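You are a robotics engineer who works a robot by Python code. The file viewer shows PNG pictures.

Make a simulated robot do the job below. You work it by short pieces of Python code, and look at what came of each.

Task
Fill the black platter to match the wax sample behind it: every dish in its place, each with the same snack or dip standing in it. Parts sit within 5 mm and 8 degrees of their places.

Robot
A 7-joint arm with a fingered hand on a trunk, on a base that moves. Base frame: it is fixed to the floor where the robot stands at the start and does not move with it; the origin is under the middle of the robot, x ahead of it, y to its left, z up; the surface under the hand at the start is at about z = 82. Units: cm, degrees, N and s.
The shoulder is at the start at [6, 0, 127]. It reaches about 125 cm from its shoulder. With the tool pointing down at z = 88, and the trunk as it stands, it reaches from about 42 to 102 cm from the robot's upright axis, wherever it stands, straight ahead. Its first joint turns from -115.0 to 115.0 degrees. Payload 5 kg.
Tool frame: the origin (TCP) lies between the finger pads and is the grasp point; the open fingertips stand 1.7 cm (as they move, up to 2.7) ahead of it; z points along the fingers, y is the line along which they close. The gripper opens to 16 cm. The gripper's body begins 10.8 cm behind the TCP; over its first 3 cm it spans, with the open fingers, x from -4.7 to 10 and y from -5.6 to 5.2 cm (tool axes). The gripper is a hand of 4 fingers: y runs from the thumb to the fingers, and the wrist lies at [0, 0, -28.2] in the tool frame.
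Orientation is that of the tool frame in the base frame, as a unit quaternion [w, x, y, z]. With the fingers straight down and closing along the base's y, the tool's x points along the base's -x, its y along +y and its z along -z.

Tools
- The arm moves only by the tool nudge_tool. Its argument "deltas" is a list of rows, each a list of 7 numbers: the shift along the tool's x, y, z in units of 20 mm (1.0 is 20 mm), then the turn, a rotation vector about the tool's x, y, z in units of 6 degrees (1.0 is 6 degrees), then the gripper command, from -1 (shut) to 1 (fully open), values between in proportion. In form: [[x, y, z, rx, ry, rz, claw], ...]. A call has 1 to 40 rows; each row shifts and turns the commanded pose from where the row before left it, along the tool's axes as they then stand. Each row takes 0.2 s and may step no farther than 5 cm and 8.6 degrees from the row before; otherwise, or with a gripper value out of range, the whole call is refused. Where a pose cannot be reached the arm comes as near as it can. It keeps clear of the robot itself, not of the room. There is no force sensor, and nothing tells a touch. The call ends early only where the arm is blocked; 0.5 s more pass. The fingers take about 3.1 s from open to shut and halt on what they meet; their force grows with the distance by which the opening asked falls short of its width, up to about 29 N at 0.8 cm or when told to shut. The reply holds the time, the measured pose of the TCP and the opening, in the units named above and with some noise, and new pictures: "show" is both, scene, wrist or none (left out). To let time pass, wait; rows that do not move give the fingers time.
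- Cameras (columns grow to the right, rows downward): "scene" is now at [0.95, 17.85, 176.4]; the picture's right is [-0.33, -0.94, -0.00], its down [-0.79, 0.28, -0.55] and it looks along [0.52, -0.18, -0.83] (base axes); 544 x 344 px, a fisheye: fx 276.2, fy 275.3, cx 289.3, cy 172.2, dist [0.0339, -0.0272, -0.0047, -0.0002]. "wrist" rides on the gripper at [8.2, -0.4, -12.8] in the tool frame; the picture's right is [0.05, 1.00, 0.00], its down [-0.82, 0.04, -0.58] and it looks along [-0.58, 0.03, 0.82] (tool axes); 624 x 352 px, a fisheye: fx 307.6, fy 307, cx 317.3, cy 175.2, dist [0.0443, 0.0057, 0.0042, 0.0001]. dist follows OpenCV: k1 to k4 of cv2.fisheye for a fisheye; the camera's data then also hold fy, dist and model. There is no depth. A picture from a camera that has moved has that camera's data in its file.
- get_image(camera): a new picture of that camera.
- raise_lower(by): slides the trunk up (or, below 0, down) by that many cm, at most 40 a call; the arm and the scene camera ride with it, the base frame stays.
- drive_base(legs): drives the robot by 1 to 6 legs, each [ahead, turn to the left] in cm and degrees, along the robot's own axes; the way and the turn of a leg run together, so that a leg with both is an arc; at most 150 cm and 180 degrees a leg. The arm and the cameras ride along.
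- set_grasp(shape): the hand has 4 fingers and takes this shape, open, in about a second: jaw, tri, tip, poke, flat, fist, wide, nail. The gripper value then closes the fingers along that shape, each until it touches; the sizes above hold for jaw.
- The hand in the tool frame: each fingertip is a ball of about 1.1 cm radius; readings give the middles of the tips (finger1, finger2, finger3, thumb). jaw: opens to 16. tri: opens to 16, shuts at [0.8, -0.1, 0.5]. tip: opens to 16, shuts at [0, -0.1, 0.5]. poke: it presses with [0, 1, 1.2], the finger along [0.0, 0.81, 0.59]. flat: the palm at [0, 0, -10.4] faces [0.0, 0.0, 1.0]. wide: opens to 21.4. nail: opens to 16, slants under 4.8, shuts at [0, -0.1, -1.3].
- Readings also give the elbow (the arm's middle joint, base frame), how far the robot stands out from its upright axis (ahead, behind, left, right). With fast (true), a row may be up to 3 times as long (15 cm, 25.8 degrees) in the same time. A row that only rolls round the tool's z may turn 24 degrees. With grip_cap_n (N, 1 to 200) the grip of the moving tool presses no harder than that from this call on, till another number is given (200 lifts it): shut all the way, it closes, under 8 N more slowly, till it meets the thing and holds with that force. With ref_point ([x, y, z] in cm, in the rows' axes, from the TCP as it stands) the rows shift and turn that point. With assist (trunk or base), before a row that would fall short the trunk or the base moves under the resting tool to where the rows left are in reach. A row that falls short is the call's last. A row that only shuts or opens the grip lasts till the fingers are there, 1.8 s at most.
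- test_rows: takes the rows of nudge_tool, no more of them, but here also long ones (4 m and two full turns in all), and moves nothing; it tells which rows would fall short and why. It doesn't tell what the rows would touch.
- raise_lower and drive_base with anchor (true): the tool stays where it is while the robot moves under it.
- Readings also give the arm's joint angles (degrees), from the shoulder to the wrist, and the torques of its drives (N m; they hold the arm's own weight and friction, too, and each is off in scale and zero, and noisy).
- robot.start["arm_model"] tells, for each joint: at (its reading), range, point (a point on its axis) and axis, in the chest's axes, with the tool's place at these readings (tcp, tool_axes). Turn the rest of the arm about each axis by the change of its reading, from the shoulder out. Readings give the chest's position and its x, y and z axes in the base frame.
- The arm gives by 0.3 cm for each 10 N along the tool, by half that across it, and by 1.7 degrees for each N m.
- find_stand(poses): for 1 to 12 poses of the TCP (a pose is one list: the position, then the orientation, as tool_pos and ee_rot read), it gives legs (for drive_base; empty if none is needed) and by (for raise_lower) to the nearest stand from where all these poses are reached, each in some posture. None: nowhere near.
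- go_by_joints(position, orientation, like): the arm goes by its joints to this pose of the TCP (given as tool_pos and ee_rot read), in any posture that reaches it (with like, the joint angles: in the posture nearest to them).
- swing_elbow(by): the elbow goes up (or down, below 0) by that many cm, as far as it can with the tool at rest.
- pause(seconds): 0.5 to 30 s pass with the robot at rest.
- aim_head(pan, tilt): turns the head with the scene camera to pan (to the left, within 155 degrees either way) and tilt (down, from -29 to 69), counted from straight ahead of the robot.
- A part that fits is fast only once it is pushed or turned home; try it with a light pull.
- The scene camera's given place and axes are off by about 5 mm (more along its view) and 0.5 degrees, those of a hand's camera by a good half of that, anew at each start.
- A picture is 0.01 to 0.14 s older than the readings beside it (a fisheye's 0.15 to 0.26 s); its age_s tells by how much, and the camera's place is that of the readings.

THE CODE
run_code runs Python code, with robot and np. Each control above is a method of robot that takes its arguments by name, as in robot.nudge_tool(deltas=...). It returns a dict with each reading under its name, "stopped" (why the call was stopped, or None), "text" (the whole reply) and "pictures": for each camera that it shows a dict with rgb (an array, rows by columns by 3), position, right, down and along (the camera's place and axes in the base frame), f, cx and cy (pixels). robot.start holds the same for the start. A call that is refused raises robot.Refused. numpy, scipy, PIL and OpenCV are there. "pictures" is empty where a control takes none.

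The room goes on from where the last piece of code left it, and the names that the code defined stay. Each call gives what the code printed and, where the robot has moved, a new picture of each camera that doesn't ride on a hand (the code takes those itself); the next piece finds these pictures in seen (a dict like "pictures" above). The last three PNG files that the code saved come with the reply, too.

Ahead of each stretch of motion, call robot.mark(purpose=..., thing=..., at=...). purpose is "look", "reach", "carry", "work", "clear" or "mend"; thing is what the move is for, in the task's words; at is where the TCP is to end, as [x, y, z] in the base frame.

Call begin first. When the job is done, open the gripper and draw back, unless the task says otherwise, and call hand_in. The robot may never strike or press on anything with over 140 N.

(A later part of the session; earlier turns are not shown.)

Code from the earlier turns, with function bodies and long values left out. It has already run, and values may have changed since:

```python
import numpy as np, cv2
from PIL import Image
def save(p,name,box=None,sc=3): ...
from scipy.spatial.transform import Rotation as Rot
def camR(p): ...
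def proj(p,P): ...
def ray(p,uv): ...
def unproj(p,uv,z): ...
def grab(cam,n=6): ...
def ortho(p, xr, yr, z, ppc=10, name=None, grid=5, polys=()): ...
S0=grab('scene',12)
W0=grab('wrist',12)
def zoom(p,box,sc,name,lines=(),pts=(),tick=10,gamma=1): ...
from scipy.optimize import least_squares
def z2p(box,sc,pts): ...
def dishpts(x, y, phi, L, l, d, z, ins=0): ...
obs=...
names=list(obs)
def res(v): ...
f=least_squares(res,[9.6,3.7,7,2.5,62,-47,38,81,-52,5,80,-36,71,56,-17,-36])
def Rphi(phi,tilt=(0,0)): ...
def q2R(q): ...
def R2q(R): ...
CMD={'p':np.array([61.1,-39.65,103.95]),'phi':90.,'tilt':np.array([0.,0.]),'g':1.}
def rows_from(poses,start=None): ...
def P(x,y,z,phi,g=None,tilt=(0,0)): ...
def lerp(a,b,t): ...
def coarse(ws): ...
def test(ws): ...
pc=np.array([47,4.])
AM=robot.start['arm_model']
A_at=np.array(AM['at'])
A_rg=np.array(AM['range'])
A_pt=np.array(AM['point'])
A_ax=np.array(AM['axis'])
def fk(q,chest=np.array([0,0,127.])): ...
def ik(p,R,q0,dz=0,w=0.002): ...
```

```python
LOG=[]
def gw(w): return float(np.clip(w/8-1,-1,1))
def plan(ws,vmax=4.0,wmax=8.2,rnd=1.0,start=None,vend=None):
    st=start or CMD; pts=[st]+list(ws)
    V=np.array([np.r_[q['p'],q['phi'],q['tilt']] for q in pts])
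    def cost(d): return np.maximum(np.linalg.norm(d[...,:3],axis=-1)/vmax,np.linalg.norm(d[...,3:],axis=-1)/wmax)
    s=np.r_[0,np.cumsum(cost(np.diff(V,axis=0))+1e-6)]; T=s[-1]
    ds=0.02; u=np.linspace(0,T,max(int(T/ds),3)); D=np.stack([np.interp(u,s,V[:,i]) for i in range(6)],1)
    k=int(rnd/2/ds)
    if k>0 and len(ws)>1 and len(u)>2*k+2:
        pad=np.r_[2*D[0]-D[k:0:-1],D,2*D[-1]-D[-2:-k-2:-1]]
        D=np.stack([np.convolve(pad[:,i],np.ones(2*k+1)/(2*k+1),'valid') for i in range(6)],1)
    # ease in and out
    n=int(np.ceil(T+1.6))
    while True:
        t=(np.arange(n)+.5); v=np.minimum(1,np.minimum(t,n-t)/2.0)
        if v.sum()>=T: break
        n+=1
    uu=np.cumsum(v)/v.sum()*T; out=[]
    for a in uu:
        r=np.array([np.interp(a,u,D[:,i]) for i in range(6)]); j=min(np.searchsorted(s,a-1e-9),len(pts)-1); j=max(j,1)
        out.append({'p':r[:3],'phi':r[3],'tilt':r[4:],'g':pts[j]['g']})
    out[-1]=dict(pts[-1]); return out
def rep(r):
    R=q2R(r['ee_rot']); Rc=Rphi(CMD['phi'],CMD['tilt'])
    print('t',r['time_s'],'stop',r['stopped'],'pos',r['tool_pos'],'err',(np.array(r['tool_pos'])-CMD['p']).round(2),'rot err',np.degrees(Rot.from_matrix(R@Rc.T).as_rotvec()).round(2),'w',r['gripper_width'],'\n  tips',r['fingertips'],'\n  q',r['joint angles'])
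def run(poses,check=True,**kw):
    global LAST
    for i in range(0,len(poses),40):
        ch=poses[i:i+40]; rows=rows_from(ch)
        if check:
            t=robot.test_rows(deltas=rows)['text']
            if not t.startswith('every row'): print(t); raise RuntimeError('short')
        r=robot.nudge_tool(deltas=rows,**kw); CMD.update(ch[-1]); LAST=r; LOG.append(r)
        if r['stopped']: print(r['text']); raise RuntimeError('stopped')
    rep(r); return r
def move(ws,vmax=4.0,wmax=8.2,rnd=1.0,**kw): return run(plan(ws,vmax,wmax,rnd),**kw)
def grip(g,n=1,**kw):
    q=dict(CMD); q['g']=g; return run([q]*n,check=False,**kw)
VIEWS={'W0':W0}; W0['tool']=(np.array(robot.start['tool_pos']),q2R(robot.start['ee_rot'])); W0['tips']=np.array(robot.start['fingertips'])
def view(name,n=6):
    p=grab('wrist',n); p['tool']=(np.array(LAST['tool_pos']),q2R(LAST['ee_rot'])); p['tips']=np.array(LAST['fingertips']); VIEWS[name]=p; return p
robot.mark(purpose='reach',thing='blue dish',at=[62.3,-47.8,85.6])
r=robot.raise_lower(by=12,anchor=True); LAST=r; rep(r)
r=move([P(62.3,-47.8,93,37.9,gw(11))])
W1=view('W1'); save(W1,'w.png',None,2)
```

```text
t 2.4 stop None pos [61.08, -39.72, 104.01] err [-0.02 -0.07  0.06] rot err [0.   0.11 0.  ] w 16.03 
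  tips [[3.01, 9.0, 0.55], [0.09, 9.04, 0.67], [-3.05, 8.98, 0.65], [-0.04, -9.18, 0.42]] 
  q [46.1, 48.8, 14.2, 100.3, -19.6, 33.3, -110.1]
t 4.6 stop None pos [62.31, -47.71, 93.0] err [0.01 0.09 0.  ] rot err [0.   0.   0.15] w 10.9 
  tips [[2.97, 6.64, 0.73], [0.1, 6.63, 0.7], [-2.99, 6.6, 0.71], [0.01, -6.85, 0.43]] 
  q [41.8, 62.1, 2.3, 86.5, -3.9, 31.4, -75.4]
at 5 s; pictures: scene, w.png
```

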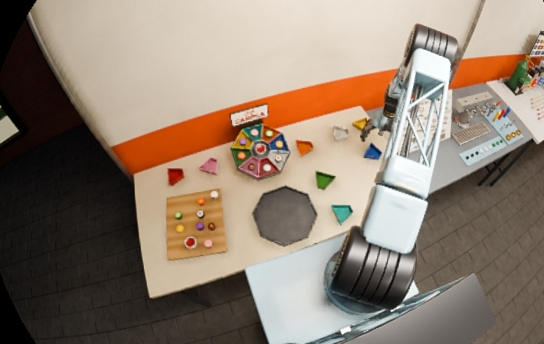

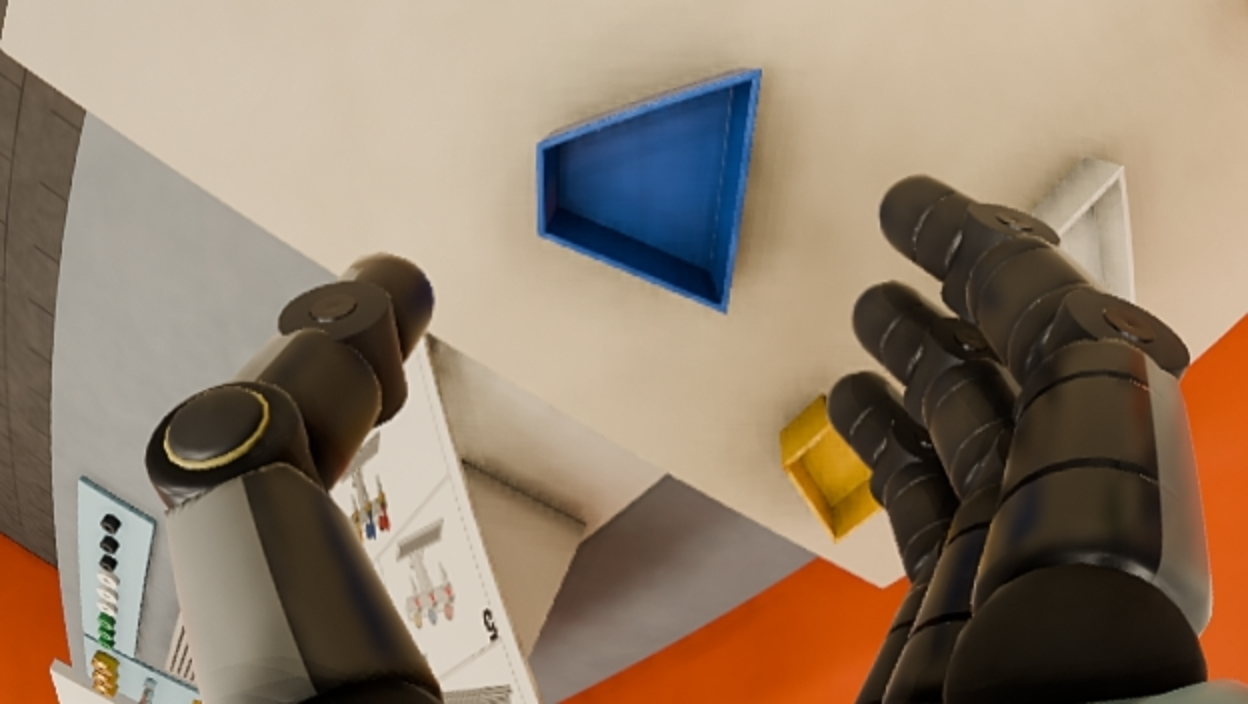

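```python
from scipy.ndimage import map_coordinates, gaussian_filter
CAL=np.zeros(6)   # rot (deg) and shift (cm) in camera axes
def cam(p,cal=None,dv=None):
    c=(CAL if cal is None else cal).copy()
    if dv is not None: c=c+dv
    R=camR(p); q={k:p[k] for k in('f','fy','cx','cy','dist','rgb')}
    R2=Rot.from_rotvec(np.radians(c[:3])).as_matrix().T@R
    q['position']=p['position']+R.T@c[3:]; q['right'],q['down'],q['along']=R2; return q
G=dict(zt=82.,L=9.75,l=3.54,d=7.49,h=2.3,w=.3,pa=12.9,pw=.6,ph=2.0,pf=.8,ca=4.2,ch=2.3)
def octa(x,y,phi,a,z):
    an=np.radians(phi+22.5+45*np.arange(8)); r=a/np.cos(np.pi/8)
    return np.stack([x+r*np.cos(an),y+r*np.sin(an),np.full(8,z)],1)
def loops(kind,o,g):
    x,y,ph=o[:3]; z0=g['zt']+(g['pf'] if kind.endswith('P') else 0)
    if len(o)>3: z0=o[3]
    if kind.startswith('dish'):
        f=lambda z,i:dishpts(x,y,ph,g['L'],g['l'],g['d'],z,i)[::-1]
        return [f(z0+g['h'],0),f(z0+g['h'],g['w']),f(z0,0)]
    if kind=='plat': return [octa(x,y,ph,g['pa'],z0+g['ph']),octa(x,y,ph,g['pa']-g['pw'],z0+g['ph']),octa(x,y,ph,g['pa'],z0),octa(x,y,ph,g['pa']-g['pw'],z0+g['pf'])]
    if kind.startswith('ctr'): return [octa(x,y,ph,g['ca'],z0+g['ch']),octa(x,y,ph,g['ca']-g['w'],z0+g['ch']),octa(x,y,ph,g['ca'],z0)]
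def handmask(p):
    m=np.zeros(p['rgb'].shape[:2],np.uint8)
    if 'tool' not in p: return m
    t,R=p['tool']; c=cam(p)
    for i,tp in enumerate(p['tips']):
        sg=-1 if i==3 else 1; y=tp[1]*sg
        ch=np.array([[tp[0],y,tp[2],1.3],[tp[0],min(y+1.6,9.3),tp[2]-2.2,1.55],[tp[0],min(y*.55+4.3,9),-5,1.75],[tp[0],3.6+.25*y,-9,1.9],[tp[0],4,-11,1.9]]); ch[:,1]*=sg
        for a,b in zip(ch[:-1],ch[1:]):
            for s in np.linspace(0,1,12):
                e=a+(b-a)*s; Pw=t+R@e[:3]; uv=proj(c,Pw); dist=np.linalg.norm(Pw-c['position'])
                cv2.circle(m,(int(uv[0]),int(uv[1])),int(c['f']*np.arcsin(min(.9,e[3]/dist))*1.08),1,-1)
    return m
def samples(kind,o,g,c,step=.35,use=None):
    Ls=loops(kind,o,g); idx=[]
    for li,Lp in enumerate(Ls):
        if use is not None and li not in use: continue
        n=len(Lp); cen=Lp.mean(0)
        for e in range(n):
            a,b=Lp[e],Lp[(e+1)%n]; t=(b-a)/np.linalg.norm(b-a); nn=np.array([t[1],-t[0],0]); nn*=np.sign(nn@(a-cen))
            v=c['position']-(a+b)/2; face=nn@v/abs(v[2])
            if li==2 and face<.15: continue
            if li==3 and face>-.25: continue
            if li==0 and 0<face<.12: continue
            k=max(int(np.linalg.norm(b-a)/step),3)
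            idx+=[(li,e,s) for s in np.linspace(.12,.88,k)]
    return np.array(idx)
def spts(kind,o,g,idx):
    Ls=np.array(loops(kind,o,g)); li=idx[:,0].astype(int); e=idx[:,1].astype(int)
    a=Ls[li,e]; b=Ls[li,(e+1)%Ls.shape[1]]; return a+(b-a)*idx[:,2:3],(b-a)
def normals(c,Pw,T):
    uv=proj(c,Pw); d=proj(c,Pw+T*.01)-uv; d/=np.linalg.norm(d,axis=1,keepdims=True); return uv,np.stack([-d[:,1],d[:,0]],1)
def prep(p):
    if 'gx' not in p:
        im=np.sqrt(p['rgb'].astype(np.float32)/255+.02)*255
        p['gx']=gaussian_filter(im,(.7,.7,0),order=(0,1,0)); p['gy']=gaussian_filter(im,(.7,.7,0),order=(1,0,0)); p['mask']=handmask(p)
def gmag(p,uv,n):
    u=uv.astype(np.float32).reshape(-1,uv.shape[-2],2)
    gx=cv2.remap(p['gx'],u[...,0],u[...,1],cv2.INTER_CUBIC); gy=cv2.remap(p['gy'],u[...,0],u[...,1],cv2.INTER_CUBIC)
    return np.linalg.norm(gx*n[None,:,0:1]+gy*n[None,:,1:2],axis=-1)
def valid(p,uv,extra=None):
    H,Wd=p['mask'].shape; ok=(uv[:,0]>3)&(uv[:,0]<Wd-4)&(uv[:,1]>3)&(uv[:,1]<H-4)
    ii=np.clip(uv[:,1].astype(int),0,H-1),np.clip(uv[:,0].astype(int),0,Wd-1)
    ok&=p['mask'][ii]==0
    if extra is not None: ok&=extra[ii]==0
    return ok
def search(p,kind,o,rg=.8,ra=4,g=None,use=None,extra=None):
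    g=g or G; prep(p); c=cam(p); o=np.array(o,float); idx=samples(kind,o,g,c,.6,use)
    Pw,T=spts(kind,o,g,idx); uv,n=normals(c,Pw,T); ok=valid(p,uv,extra); idx=idx[ok]; n=n[ok]
    for st,sa,r1,r2 in((.1,1.,rg,ra),(.03,.3,.12,1.2)):
        best=(-1,None); dx=np.arange(-r1,r1+1e-6,st); D=np.array([[a,b,0] for a in dx for b in dx])
        for a in np.arange(-r2,r2+1e-6,sa):
            o2=o.copy(); o2[2]+=a; Pw,T=spts(kind,o2,g,idx); sc=np.sqrt(gmag(p,proj(c,Pw[None]+D[:,None]),n)).mean(1); j=sc.argmax()
            if sc[j]>best[0]: o3=o2.copy(); o3[:2]+=D[j,:2]; best=(sc[j],o3)
        o=best[1]
    return o
def edges(p,kind,o,g=None,r=1.5,thr=4,use=None,extra=None,dv=None):
    g=g or G; prep(p); c=cam(p,None,dv); idx=samples(kind,o,g,c,.35,use); Pw,T=spts(kind,o,g,idx); uv,n=normals(c,Pw,T)
    s=np.arange(-r,r+.01,.1); m=gmag(p,uv[None]+s[:,None,None]*n[None],n); j=m.argmax(0)
    ok=valid(p,uv,extra)&(j>0)&(j<len(s)-1)&(m.max(0)>thr)
    return dict(idx=idx[ok],uv=(uv+s[j][:,None]*n)[ok],n=n[ok],wt=np.minimum(1,m.max(0)[ok]/15))
def eres(c,kind,o,g,E):
    Pw,T=spts(kind,o,g,E['idx']); return ((proj(c,Pw)-E['uv'])*E['n']).sum(1)*E['wt']
def draw(p,items,name,sc=None,box=None,pts=(),gamma=.8,dv=None):
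    c=cam(p,None,dv) if 'tool' in p else p; lines=[]
    for kind,o in items:
        for Lp in loops(kind,o,G)[:3]:
            for e in range(len(Lp)): lines.append(proj(c,np.linspace(Lp[e],Lp[(e+1)%len(Lp)],8)))
    if box is None:
        A=np.concatenate(lines); H,Wd=p['rgb'].shape[:2]
        box=(max(0,int(A[:,0].min())-15),max(0,int(A[:,1].min())-15),min(Wd,int(A[:,0].max())+15),min(H,int(A[:,1].max())+15))
    sc=sc or min(1200/(box[2]-box[0]),850/(box[3]-box[1]))
    return zoom(p,box,sc,name,lines,pts,tick=20,gamma=gamma)
OBJ={'blue':['dish',np.array([62.3,-47.82,37.86])],'yellow':['dish',np.array([80.52,-51.56,5.86])],'white':['dish',np.array([79.43,-37.61,71.98])],'green':['dish',np.array([55.75,-17.06,-37.91])]}
OBS={}; DV={}
def addobs(vn,on,rg=.8,ra=4,use=None,extra=None,init=None):
    p=VIEWS[vn]; kind,o=OBJ[on]; o=search(p,kind,o if init is None else init,rg,ra,use=use,extra=extra); OBS[vn,on]=edges(p,kind,o,use=use,extra=extra); OBS[vn,on]['use']=use; OBS[vn,on]['extra']=extra
    print(vn,on,o.round(2),len(OBS[vn,on]['idx'])); return o
GP=dict(zt=(82,.7),L=(9.75,.5),l=(3.54,.5),d=(7.49,.5),h=(2.3,.4),w=(.3,.1),pa=(12.9,.5),pw=(.6,.2),ph=(2,.5),pf=(.8,.4),ca=(4.2,.4),ch=(2.3,.6))
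def bundle(keys=None,fixcal=False,gk=None,redo=1,verbose=True):
    global CAL
    keys=keys or list(OBS); vs=sorted({k[0] for k in keys}); os_=sorted({k[1] for k in keys}); gk=list(GP) if gk is None else gk
    for it in range(redo+1):
        x0=np.r_[CAL,[G[k] for k in gk],np.concatenate([DV.get(v,np.zeros(6)) for v in vs]),np.concatenate([OBJ[o][1] for o in os_])]
        def unpack(x):
            cal=CAL if fixcal else x[:6]; g=dict(G); g.update(zip(gk,x[6:])); i=6+len(gk); dv={}; ob={}
            for v in vs: dv[v]=x[i:i+6]; i+=6
            for o in os_: n=len(OBJ[o][1]); ob[o]=x[i:i+n]; i+=n
            return cal,g,dv,ob
        def rf(x,split=False):
            cal,g,dv,ob=unpack(x); cs={v:cam(VIEWS[v],cal,dv[v]) for v in vs}
            rs=[eres(cs[v],OBJ[o][0],ob[o],g,OBS[v,o]) for v,o in keys]
            if split: return rs
            r=np.concatenate(rs)/.35; r=np.sign(r)*np.sqrt(2*np.log1p(r*r/2))*.4
            return np.r_[r,(x[:6]-(CAL if fixcal else 0))/[.3,.3,.3,.3,.3,.4],[(g[k]-GP[k][0])/GP[k][1] for k in gk],np.concatenate([dv[v]/[.07,.07,.07,.05,.05,.05] for v in vs])]
        f=least_squares(rf,x0,x_scale='jac',max_nfev=25); cal,g,dv,ob=unpack(f.x); CAL=cal.copy(); G.update(g); DV.update(dv)
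        for o in os_: OBJ[o][1]=ob[o].copy()
        if it<redo:
            for v,o in keys:
                E=OBS[v,o]; OBS[v,o].update(edges(VIEWS[v],OBJ[o][0],OBJ[o][1],r=1.2,use=E['use'],extra=E['extra'],dv=DV[v]))
    if verbose:
        sd=np.sqrt(np.diag(np.linalg.pinv(f.jac.T@f.jac)))
        print('CAL',CAL.round(2),'sd',sd[:6].round(2)); print({k:(round(float(G[k]),2),round(float(s),2)) for k,s in zip(gk,sd[6:])})
        print({o:OBJ[o][1].round(2).tolist() for o in os_}); print({k:round(float(np.sqrt(np.mean(r**2))),2) for k,r in zip(keys,rf(f.x,True))})
for o in OBJ: addobs('W0',o,.4,3)
o=addobs('W1','blue')
bundle(redo=2)
draw(W1,[OBJ['blue']],'a.png',pts=OBS['W1','blue']['uv']); draw(W0,[OBJ[k] for k in('blue','white','yellow')],'b.png',sc=5)
im=W1['rgb'].copy(); im[W1['mask']>0,0]=160
t,R=W1['tool']; c=cam(W1); L=[]
for tp in W1['tips']:
    Pw=t+R@tp; v=Pw-c['position']; v/=np.linalg.norm(v); a=np.cross(v,[0,0,1]); a/=np.linalg.norm(a); b=np.cross(v,a)
    L.append(proj(c,[Pw+1.1*(a*np.cos(s)+b*np.sin(s)) for s in np.linspace(0,6.3,30)]))
zoom({'rgb':im},(0,0,624,352),2.4,'c.png',L,tick=0)
```

```text
W0 blue [ 62.43 -47.82  37.86] 115
W0 yellow [ 80.59 -51.56   6.86] 166
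W0 white [ 79.46 -37.47  72.28] 142
W0 green [ 55.88 -17.06 -37.61] 136
W1 blue [ 62.53 -47.52  37.86] 160
CAL [-0.37  0.11  0.06  0.03  0.11  0.08] sd [0.18 0.22 0.26 0.12 0.21 0.28]
{'zt': (81.85, 0.38), 'L': (9.77, 0.1), 'l': (3.62, 0.05), 'd': (7.42, 0.07), 'h': (2.32, 0.05), 'w': (0.28, 0.01), 'pa': (12.9, 0.5), 'pw': (0.6, 0.2), 'ph': (2.0, 0.5), 'pf': (0.8, 0.4), 'ca': (4.2, 0.4), 'ch': (2.3, 0.6)}
{'blue': [62.87, -47.71, 37.85], 'green': [56.27, -16.83, -37.65], 'white': [80.04, -37.22, 71.74], 'yellow': [81.28, -51.62, 5.9]}
{('W0', 'blue'): 0.24, ('W0', 'yellow'): 0.58, ('W0', 'white'): 0.34, ('W0', 'green'): 0.26, ('W1', 'blue'): 0.26}
at 5 s; pictures: a.png, b.png, c.png
```

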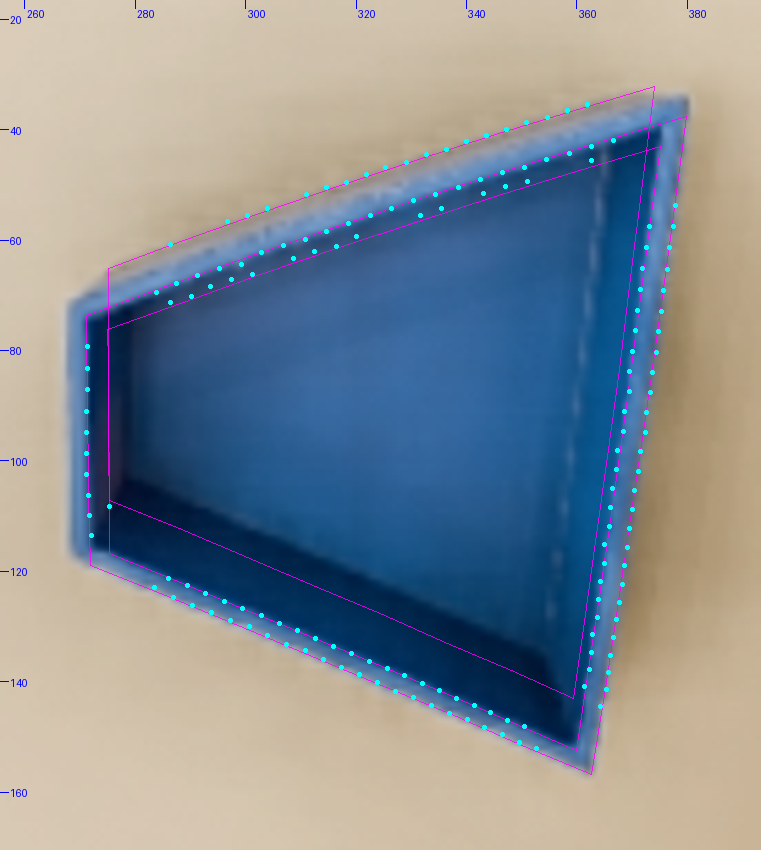

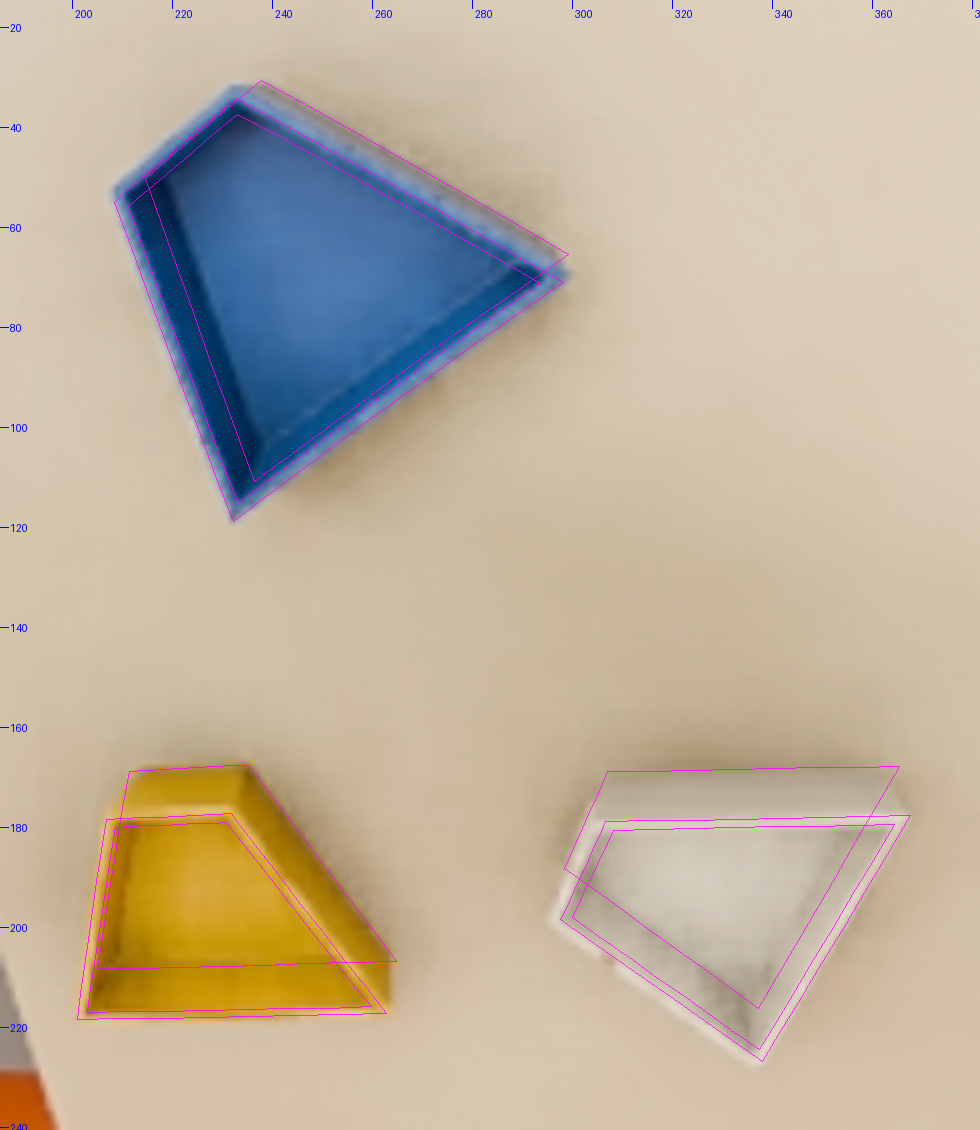

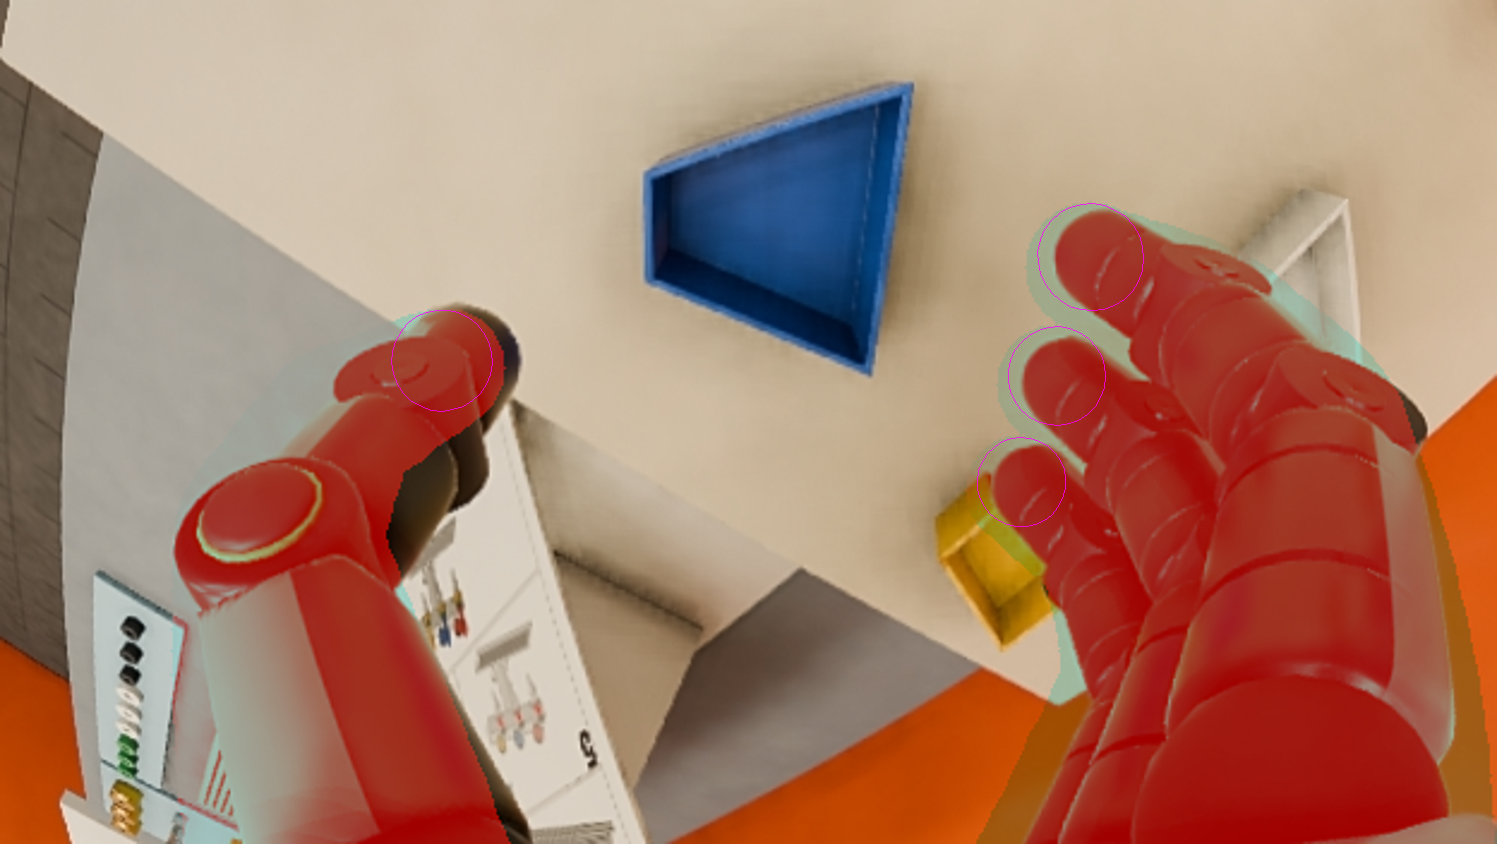

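```python
def normals(c,Pw,T,cen=None):
    uv=proj(c,Pw); d=proj(c,Pw+T*.01)-uv; d/=np.linalg.norm(d,axis=1,keepdims=True); n=np.stack([-d[:,1],d[:,0]],1)
    o=np.stack([T[:,1],-T[:,0],0*T[:,0]],1); o*=np.sign((o[:,:2]*(Pw[:,:2]-cen[:2])).sum(1))[:,None]
    n*=np.sign(((proj(c,Pw+o*.01)-uv)*n).sum(1))[:,None]; return uv,n
def gmag(p,uv,n,li=None):
    u=uv.astype(np.float32).reshape(-1,uv.shape[-2],2)
    gx=cv2.remap(p['gx'],u[...,0],u[...,1],cv2.INTER_CUBIC); gy=cv2.remap(p['gy'],u[...,0],u[...,1],cv2.INTER_CUBIC)
    v=gx*n[None,:,0:1]+gy*n[None,:,1:2]; m=np.linalg.norm(v,axis=-1)
    if li is not None: m=np.where((li==1)[None]&(v.sum(-1)<0),0,m)
    return m
def search(p,kind,o,rg=.8,ra=4,g=None,use=None,extra=None):
    g=g or G; prep(p); c=cam(p); o=np.array(o,float); idx=samples(kind,o,g,c,.6,use)
    Pw,T=spts(kind,o,g,idx); uv,n=normals(c,Pw,T,o); ok=valid(p,uv,extra); idx=idx[ok]; n=n[ok]; li=idx[:,0] if kind!='plat' else None
    wt=np.where(idx[:,0]==1,2.,np.where(idx[:,0]==0,1,.4))
    for st,sa,r1,r2 in((.07,1.,rg,ra),(.02,.3,.1,1.2)):
        best=(-1,None); dx=np.arange(-r1,r1+1e-6,st); D=np.array([[a,b,0] for a in dx for b in dx])
        for a in np.arange(-r2,r2+1e-6,sa):
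            o2=o.copy(); o2[2]+=a; Pw,T=spts(kind,o2,g,idx); sc=np.sqrt(gmag(p,proj(c,Pw[None]+D[:,None]),n,li))@wt; j=sc.argmax()
            if sc[j]>best[0]: o3=o2.copy(); o3[:2]+=D[j,:2]; best=(sc[j],o3)
        o=best[1]
    return o
def edges(p,kind,o,g=None,r=1.5,thr=4,use=None,extra=None,dv=None):
    g=g or G; prep(p); c=cam(p,None,dv); idx=samples(kind,o,g,c,.35,use); Pw,T=spts(kind,o,g,idx); uv,n=normals(c,Pw,T,o)
    s=np.arange(-r,r+.01,.1); m=gmag(p,uv[None]+s[:,None,None]*n[None],n,idx[:,0] if kind!='plat' else None); j=m.argmax(0)
    ok=valid(p,uv,extra)&(j>0)&(j<len(s)-1)&(m.max(0)>thr)
    return dict(idx=idx[ok],uv=(uv+s[j][:,None]*n)[ok],n=n[ok],wt=(np.minimum(1,m.max(0)/15)*np.where(idx[:,0]==2,.5,1))[ok])
# fingertip outlines
def tipfit(p,i,a0,a1,name=None):
    prep(p); t,R=p['tool']; c=cam(p,np.zeros(6)); uv0=proj(c,t+R@p['tips'][i])+[8,1]; pts=[]
    for a in np.radians(np.linspace(a0,a1,25)):
        n=np.array([[np.cos(a),-np.sin(a)]]); s=np.arange(10,30,.1); uv=uv0+s[:,None,None]*n[None]; m=gmag(p,uv,n,np.array([1])); pts.append(uv[m[:,0].argmax(),0])
    pts=np.array(pts); D=ray(c,pts)
    f=least_squares(lambda v:np.arccos(D@ray(c,v[:2]))-v[2],np.r_[uv0,.065],loss='soft_l1',f_scale=.001)
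    dist=np.linalg.norm(t+R@p['tips'][i]-c['position'])
    print(i,'ctr',f.x[:2].round(1),'pred',proj(c,t+R@p['tips'][i]).round(1),'rad',(np.sin(f.x[2])*dist).round(2),'rms',(f.fun.std()*307).round(2)); return f.x[:2],pts
TIP={}
for vn in('W0','W1'):
    allp=[]
    for i,(a0,a1) in enumerate([(70,210),(70,210),(70,190),(-10,110)]):
        u,pts=tipfit(VIEWS[vn],i,a0,a1); TIP[vn,i]=u; allp+=list(pts)
zoom(W1,(150,70,520,240),4,'c.png',pts=allp)
obs1=np.array([(268,70.7),(380.5,33.7),(362.5,156.5),(268,117.7)])
for z in(84,84.3,84.6): print(z,unproj(W1,obs1,z)[:,:2].round(2).tolist(),unproj(W0,obs['blue'][0][0],z)[:,:2].round(2).tolist())
```

```text
0 ctr [501.3 113.3] pred [494.8 112. ] rad 1.02 rms 0.15
1 ctr [483.6 161.9] pred [479.5 158.7] rad 0.99 rms 0.64
2 ctr [467.2 204.7] pred [461.8 201.8] rad 1.04 rms 2.53
3 ctr [149.9 150.8] pred [148.9 148.7] rad 1.26 rms 0.2
0 ctr [459.3 107.8] pred [454.4 111.3] rad 1.0 rms 0.1
1 ctr [444.5 159.5] pred [440.3 160.4] rad 1.01 rms 0.18
2 ctr [430.9 202.7] pred [425.6 204.1] rad 1.03 rms 1.12
3 ctr [192.3 151.4] pred [185.5 153.7] rad 1.27 rms 0.3
84 [[58.28, -48.41], [62.44, -41.19], [68.56, -49.14], [60.53, -51.42]] [[58.19, -48.79], [62.29, -41.53], [68.54, -49.46], [60.43, -51.65]]
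84.3 [[58.26, -48.32], [62.36, -41.19], [68.4, -49.04], [60.49, -51.28]] [[58.14, -48.71], [62.21, -41.52], [68.39, -49.38], [60.36, -51.54]]
84.6 [[58.24, -48.22], [62.28, -41.2], [68.24, -48.93], [60.44, -51.14]] [[58.09, -48.63], [62.12, -41.51], [68.25, -49.29], [60.3, -51.43]]
at 5 s; pictures: c.png
```

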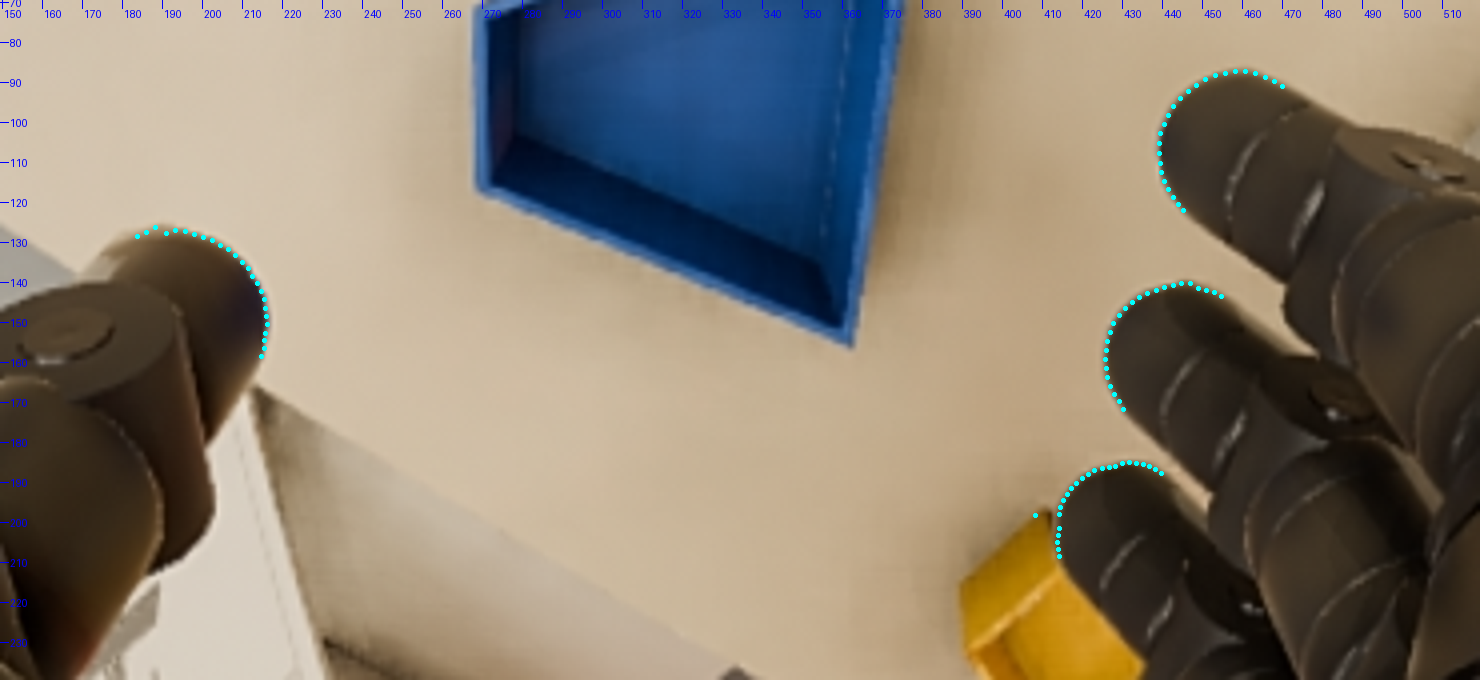

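```python
for vn in('W0','W1'):
    p=VIEWS[vn]; t,R=p['tool']; print(vn,(R.T@(p['position']-t)).round(3),(camR(p)@R).round(4).tolist(), p['position'])
for i in range(3):
    w=robot.get_image(camera='wrist'); p=w['pictures']['wrist']; print(p['position'],p['right'],p['along'],p['age_s'],w['taken'])
print(w['text'])
print(LAST['text'])
```

```text
W0 [  8.026  -0.48  -12.774] [[0.0515, 0.9987, -0.0004], [-0.8141, 0.0418, -0.5792], [-0.5784, 0.0302, 0.8152]] [ 53.07 -40.14 116.69]
W1 [  8.188  -0.386 -12.59 ] [[0.0505, 0.9987, -0.0001], [-0.8152, 0.0412, -0.5777], [-0.5769, 0.0292, 0.8163]] [ 56.96 -41.5  105.59]
[ 56.96 -41.5  105.59] [7.554e-01 6.553e-01 1.000e-04] [ 0.3786 -0.4363 -0.8163] 0.205 
[ 56.96 -41.5  105.59] [7.554e-01 6.553e-01 1.000e-04] [ 0.3786 -0.4363 -0.8163] 0.205 
[ 56.96 -41.5  105.59] [7.554e-01 6.553e-01 1.000e-04] [ 0.3786 -0.4363 -0.8163] 0.205 
taken
time_s: 4.6
tool_pos: [62.31, -47.71, 93.0]
ee_rot: [0.0, 0.438, 0.899, 0.0]
gripper_width: 10.9
shape: jaw
fingertips: [[2.97, 6.64, 0.73], [0.1, 6.63, 0.7], [-2.99, 6.6, 0.71], [0.01, -6.85, 0.43]]
joint angles: [41.8, 62.1, 2.3, 86.5, -3.9, 31.4, -75.4]
joint torques: [-2.66, -38.02, -1.31, -3.92, 0.61, -0.19, 0.26]
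elbow: [40.27, -30.73, 158.2]
joints allow a turn about the tool's z of: [290.0, -130.0]
trunk travel left (down, up): [-74.5, 24.5]
robot x, y, heading: [-0.16, -0.04, -0.2]
stands out: [72.2, 31.0, 35.0, 54.9]
chest position: [-0.01, -0.01, 138.61]
chest axes: [[1.0, 0.0, -0.0003], [0.0, 1.0, 0.0], [0.0003, 0.0, 1.0]]
head pan, tilt: [-19.4, 56.5]
at 5 s; pictures: none, as the robot has not moved
```

```python
Mt=np.array([8.17,-0.42,-12.76]); u_,_,vt_=np.linalg.svd(np.array([[0.051,0.9987,-0.0002],[-0.8147,0.0415,-0.5785],[-0.5777,0.0297,0.8157]])); MR=u_@vt_
def fuse(p,cmd=None):
    p['raw']=p.get('raw') or {k:p[k] for k in('position','right','down','along','tool')}; raw=p['raw']
    t,R=raw['tool']; Rc=camR(raw).T@MR; Rm=Rot.from_matrix([R,Rc]).mean().as_matrix(); ts=[t,raw['position']-Rm@Mt]
    if cmd is not None: ts.append(cmd)
    tm=np.mean(ts,0); p['tool']=(tm,Rm); p['position']=tm+Rm@Mt; p['right'],p['down'],p['along']=MR@Rm.T; p.pop('gx',None); return p
fuse(W0,np.array([61.09,-39.6,104.0])); fuse(W1,CMD['p'])
def view(name,n=6,cmd=True):
    p=grab('wrist',n); p['tool']=(np.array(LAST['tool_pos']),q2R(LAST['ee_rot'])); p['tips']=np.array(LAST['fingertips']); p['cmd']=dict(CMD); VIEWS[name]=fuse(p,CMD['p'] if cmd else None); return p
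del TIP['W0',2]
def bundle(keys=None,fixcal=False,gk=None,redo=1,verbose=True):
    global CAL
    keys=keys or list(OBS); vs=sorted({k[0] for k in keys}); os_=sorted({k[1] for k in keys}); gk=list(GP) if gk is None else gk
    for it in range(redo+1):
        x0=np.r_[CAL,[G[k] for k in gk],np.concatenate([DV.get(v,np.zeros(6)) for v in vs]),np.concatenate([OBJ[o][1] for o in os_])]
        def unpack(x):
            cal=CAL if fixcal else x[:6]; g=dict(G); g.update(zip(gk,x[6:])); i=6+len(gk); dv={}; ob={}
            for v in vs: dv[v]=x[i:i+6]; i+=6
            for o in os_: n=len(OBJ[o][1]); ob[o]=x[i:i+n]; i+=n
            return cal,g,dv,ob
        def rf(x,split=False):
            cal,g,dv,ob=unpack(x); cs={v:cam(VIEWS[v],cal,dv[v]) for v in vs}
            rs=[eres(cs[v],OBJ[o][0],ob[o],g,OBS[v,o]) for v,o in keys]
            rt=np.concatenate([proj(cam(VIEWS[v],cal),VIEWS[v]['tool'][0]+VIEWS[v]['tool'][1]@VIEWS[v]['tips'][i])-u for (v,i),u in TIP.items()]) if not fixcal else np.zeros(1)
            if split: return rs,rt
            r=np.concatenate(rs)/.35; r=np.sign(r)*np.sqrt(2*np.log1p(r*r/2))*.4
            return np.r_[r,rt/1.5,(x[:6]-(CAL if fixcal else 0))/[.3,.3,.3,.3,.3,.4],[(g[k]-GP[k][0])/GP[k][1] for k in gk],np.concatenate([dv[v]/[.07,.07,.07,.05,.05,.05] for v in vs])]
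        f=least_squares(rf,x0,x_scale='jac',max_nfev=15); cal,g,dv,ob=unpack(f.x); CAL=cal.copy(); G.update(g); DV.update(dv)
        for o in os_: OBJ[o][1]=ob[o].copy()
        if it<redo:
            for v,o in keys:
                E=OBS[v,o]; OBS[v,o].update(edges(VIEWS[v],OBJ[o][0],OBJ[o][1],r=1.2,use=E['use'],extra=E['extra'],dv=DV[v]))
    if verbose:
        sd=np.sqrt(np.diag(np.linalg.pinv(f.jac.T@f.jac))); rs,rt=rf(f.x,True)
        print('CAL',CAL.round(2),'sd',sd[:6].round(2)); print({k:(round(float(G[k]),2),round(float(s),2)) for k,s in zip(gk,sd[6:])})
        print({o:OBJ[o][1].round(2).tolist() for o in os_}); print({'/'.join(k):round(float(np.sqrt(np.mean(r**2))),2) for k,r in zip(keys,rs)},'tips',rt.round(1))
CAL=np.array([0,0,0,-.25,0,0.]); G.update(zt=82,L=9.9,l=3.6,d=7.6,h=2.3,w=.28); DV={}; OBS={}
OBJ={'blue':['dish',np.array([62.3,-47.82,37.86])],'yellow':['dish',np.array([80.52,-51.56,5.86])],'white':['dish',np.array([79.43,-37.61,71.98])],'green':['dish',np.array([55.75,-17.06,-37.91])]}
for o in OBJ: addobs('W0',o,.6,3,use=(0,1))
o=addobs('W1','blue',use=(0,1))
for k in OBS: OBS[k]['use']=None
bundle(redo=3)
draw(W1,[OBJ['blue']],'a.png',pts=OBS['W1','blue']['uv'],dv=DV['W1']); draw(W0,[OBJ[k] for k in('blue','white','yellow')],'b.png',sc=5,dv=DV['W0']); draw(W0,[OBJ['green']],'c.png',dv=DV['W0'])
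```

```text
W0 blue [ 62.17 -47.98  38.16] 79
W0 yellow [ 80.55 -51.79   6.56] 117
W0 white [ 79.46 -37.81  71.98] 134
W0 green [ 55.64 -17.31 -37.91] 85
W1 blue [ 62.22 -47.73  37.86] 156
CAL [-0.15  0.04  0.03 -0.27 -0.04  0.23] sd [0.17 0.18 0.16 0.07 0.06 0.07]
{'zt': (82.15, 0.25), 'L': (10.03, 0.1), 'l': (3.67, 0.05), 'd': (7.68, 0.07), 'h': (1.96, 0.08), 'w': (0.3, 0.01), 'pa': (12.9, 0.5), 'pw': (0.6, 0.2), 'ph': (2.0, 0.5), 'pf': (0.8, 0.4), 'ca': (4.2, 0.4), 'ch': (2.3, 0.6)}
{'blue': [62.34, -47.89, 37.85], 'green': [55.8, -17.22, -37.58], 'white': [79.65, -37.71, 71.97], 'yellow': [80.72, -51.73, 6.44]}
{'W0/blue': 0.23, 'W0/yellow': 0.39, 'W0/white': 0.28, 'W0/green': 0.25, 'W1/blue': 0.28} tips [-1.6  0.9  0.3 -1.   0.5  0.3  1.   1.   1.3 -1.5 -0.3 -0.8 -2.6 -0.2]
at 5 s; pictures: a.png, b.png, c.png
```

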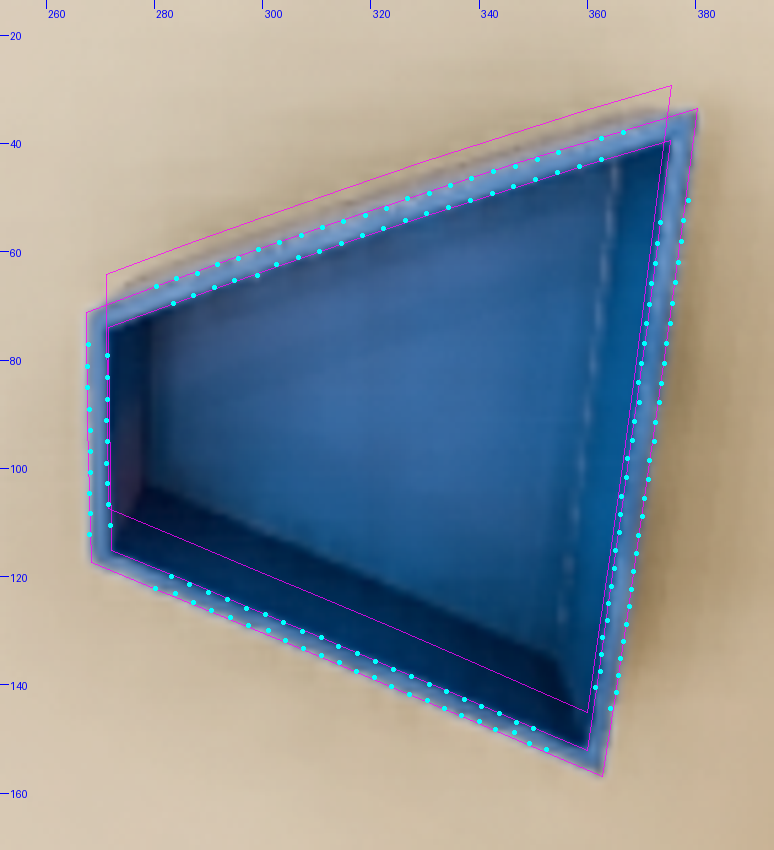

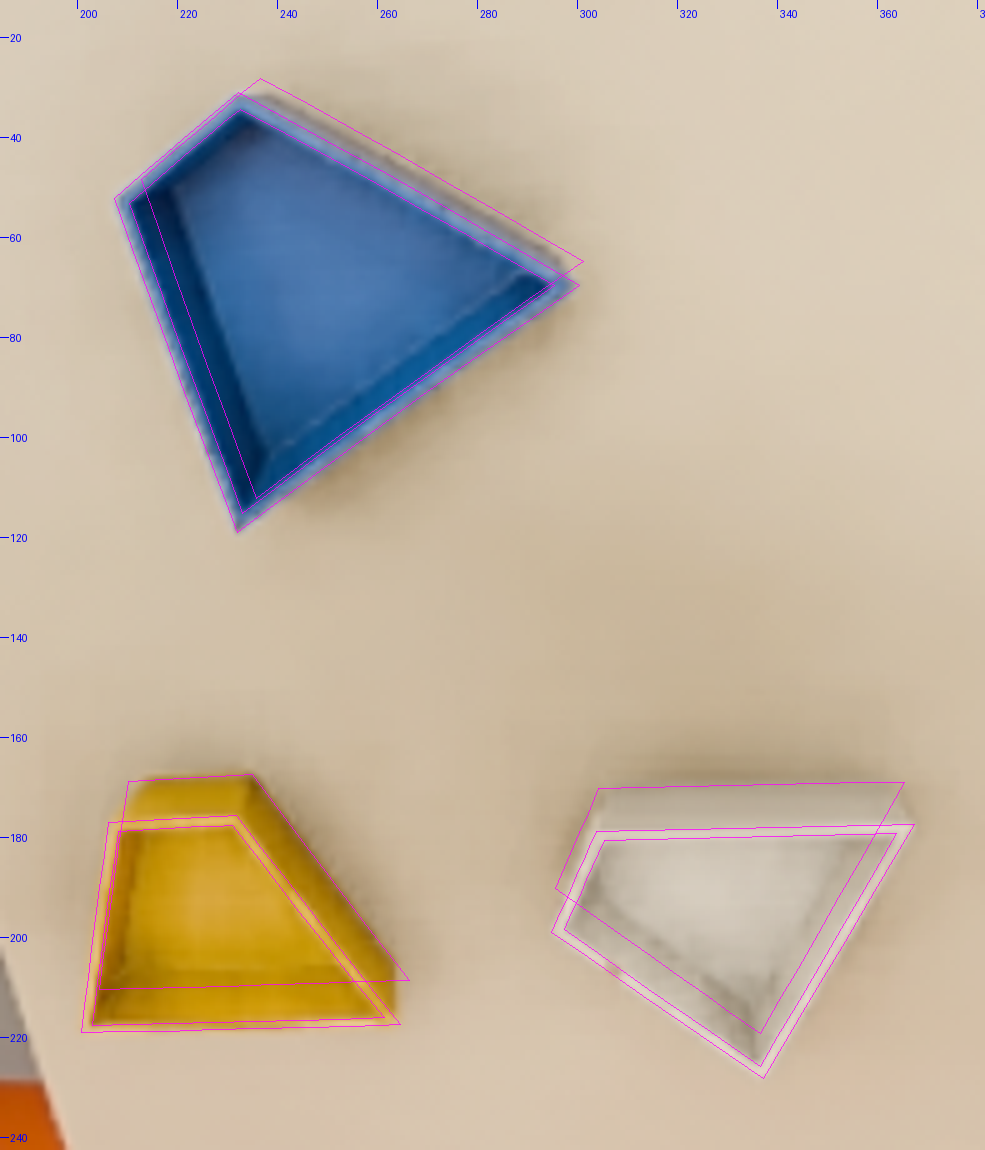

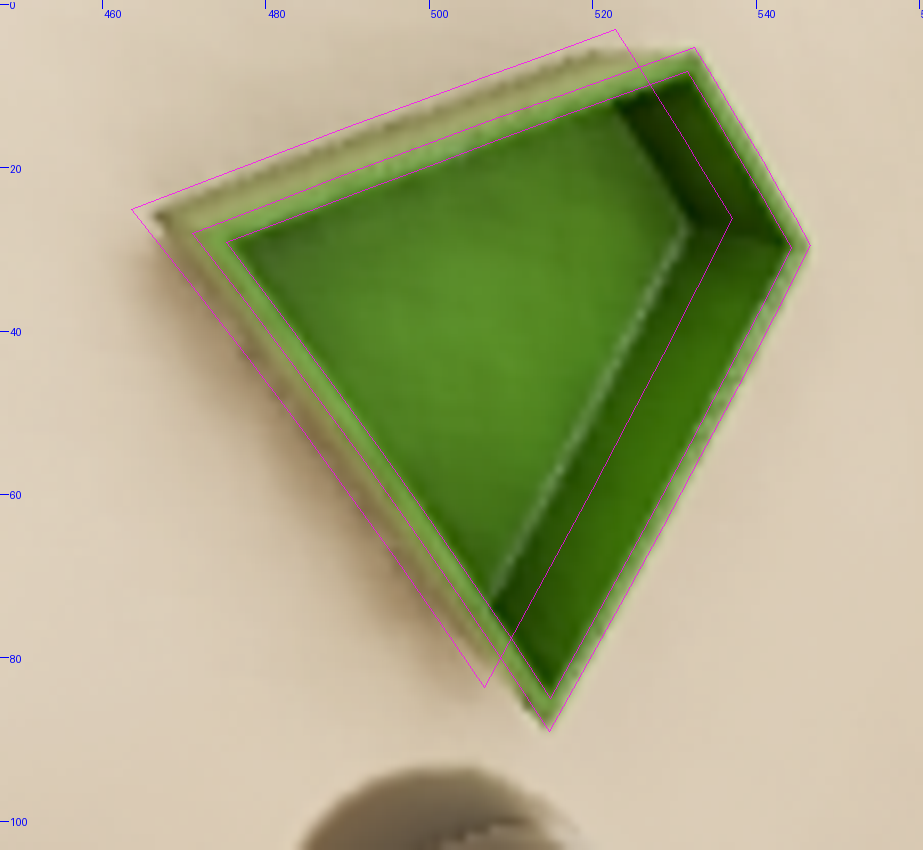

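```python
def loops(kind,o,g):
    x,y,ph=o[:3]; z0=g['zt']+(g['pf'] if kind.endswith('P') else 0)
    if len(o)>3: z0=o[3]
    if kind.startswith('dish'):
        f=lambda z,i:dishpts(x,y,ph,g['L'],g['l'],g['d'],z,i)[::-1]
        return [f(z0+g['h'],0),f(z0+g['h'],g['w']),f(z0,g['tp'])]
    if kind=='plat': return [octa(x,y,ph,g['pa'],z0+g['ph']),octa(x,y,ph,g['pa']-g['pw'],z0+g['ph']),octa(x,y,ph,g['pa']-g['pt'],z0),octa(x,y,ph,g['pa']-g['pw']-g['pi'],z0+g['pf'])]
    if kind.startswith('ctr'): return [octa(x,y,ph,g['ca'],z0+g['ch']),octa(x,y,ph,g['ca']-g['w'],z0+g['ch']),octa(x,y,ph,g['ca']-g['tp'],z0)]
G.update(tp=.3,pt=0,pi=0,h=2.4,zt=81.7); GP.update(tp=(.3,.2),pt=(0,.2),pi=(0,.2),h=(2.4,.4))
for v,o in OBS: OBS[v,o].update(edges(VIEWS[v],OBJ[o][0],OBJ[o][1],r=1.5,dv=DV[v]))
bundle(redo=3)
draw(W1,[OBJ['blue']],'a.png',pts=OBS['W1','blue']['uv'],dv=DV['W1']); draw(W0,[OBJ[k] for k in('blue','white','yellow')],'b.png',sc=5,dv=DV['W0'])
# table corner seen in both views
def tri(obs):
    A=np.zeros((3,3)); b=np.zeros(3)
    for c,uv in obs:
        d=ray(c,np.array(uv,float)); M=np.eye(3)-np.outer(d,d); A+=M; b+=M@c['position']
    X=np.linalg.solve(A,b); return X,[np.round(proj(c,X)-uv,1) for c,uv in obs]
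a=zoom(W0,(185,235,225,275),12,None); b=zoom(W1,(420,275,460,315),12,None); I=Image.new('RGB',(960,480)); I.paste(a,(0,0)); I.paste(b,(480,0)); I.save('c.png')
```

```text
CAL [-0.17  0.04  0.03 -0.27 -0.05  0.22] sd [0.17 0.18 0.16 0.07 0.06 0.07]
{'zt': (81.85, 0.27), 'L': (10.0, 0.1), 'l': (3.65, 0.05), 'd': (7.66, 0.07), 'h': (2.34, 0.13), 'w': (0.29, 0.01), 'pa': (12.9, 0.5), 'pw': (0.6, 0.2), 'ph': (2.0, 0.5), 'pf': (0.8, 0.4), 'ca': (4.2, 0.4), 'ch': (2.3, 0.6), 'tp': (0.25, 0.05), 'pt': (-0.0, 0.2), 'pi': (-0.0, 0.2)}
{'blue': [62.33, -47.88, 37.84], 'green': [55.8, -17.28, -37.59], 'white': [79.59, -37.71, 72.0], 'yellow': [80.65, -51.7, 6.48]}
{'W0/blue': 0.21, 'W0/yellow': 0.39, 'W0/white': 0.29, 'W0/green': 0.22, 'W1/blue': 0.26} tips [-1.6  0.9  0.3 -1.   0.6  0.3  1.   1.   1.3 -1.5 -0.3 -0.8 -2.6 -0.2]
at 5 s; pictures: a.png, b.png, c.png
```

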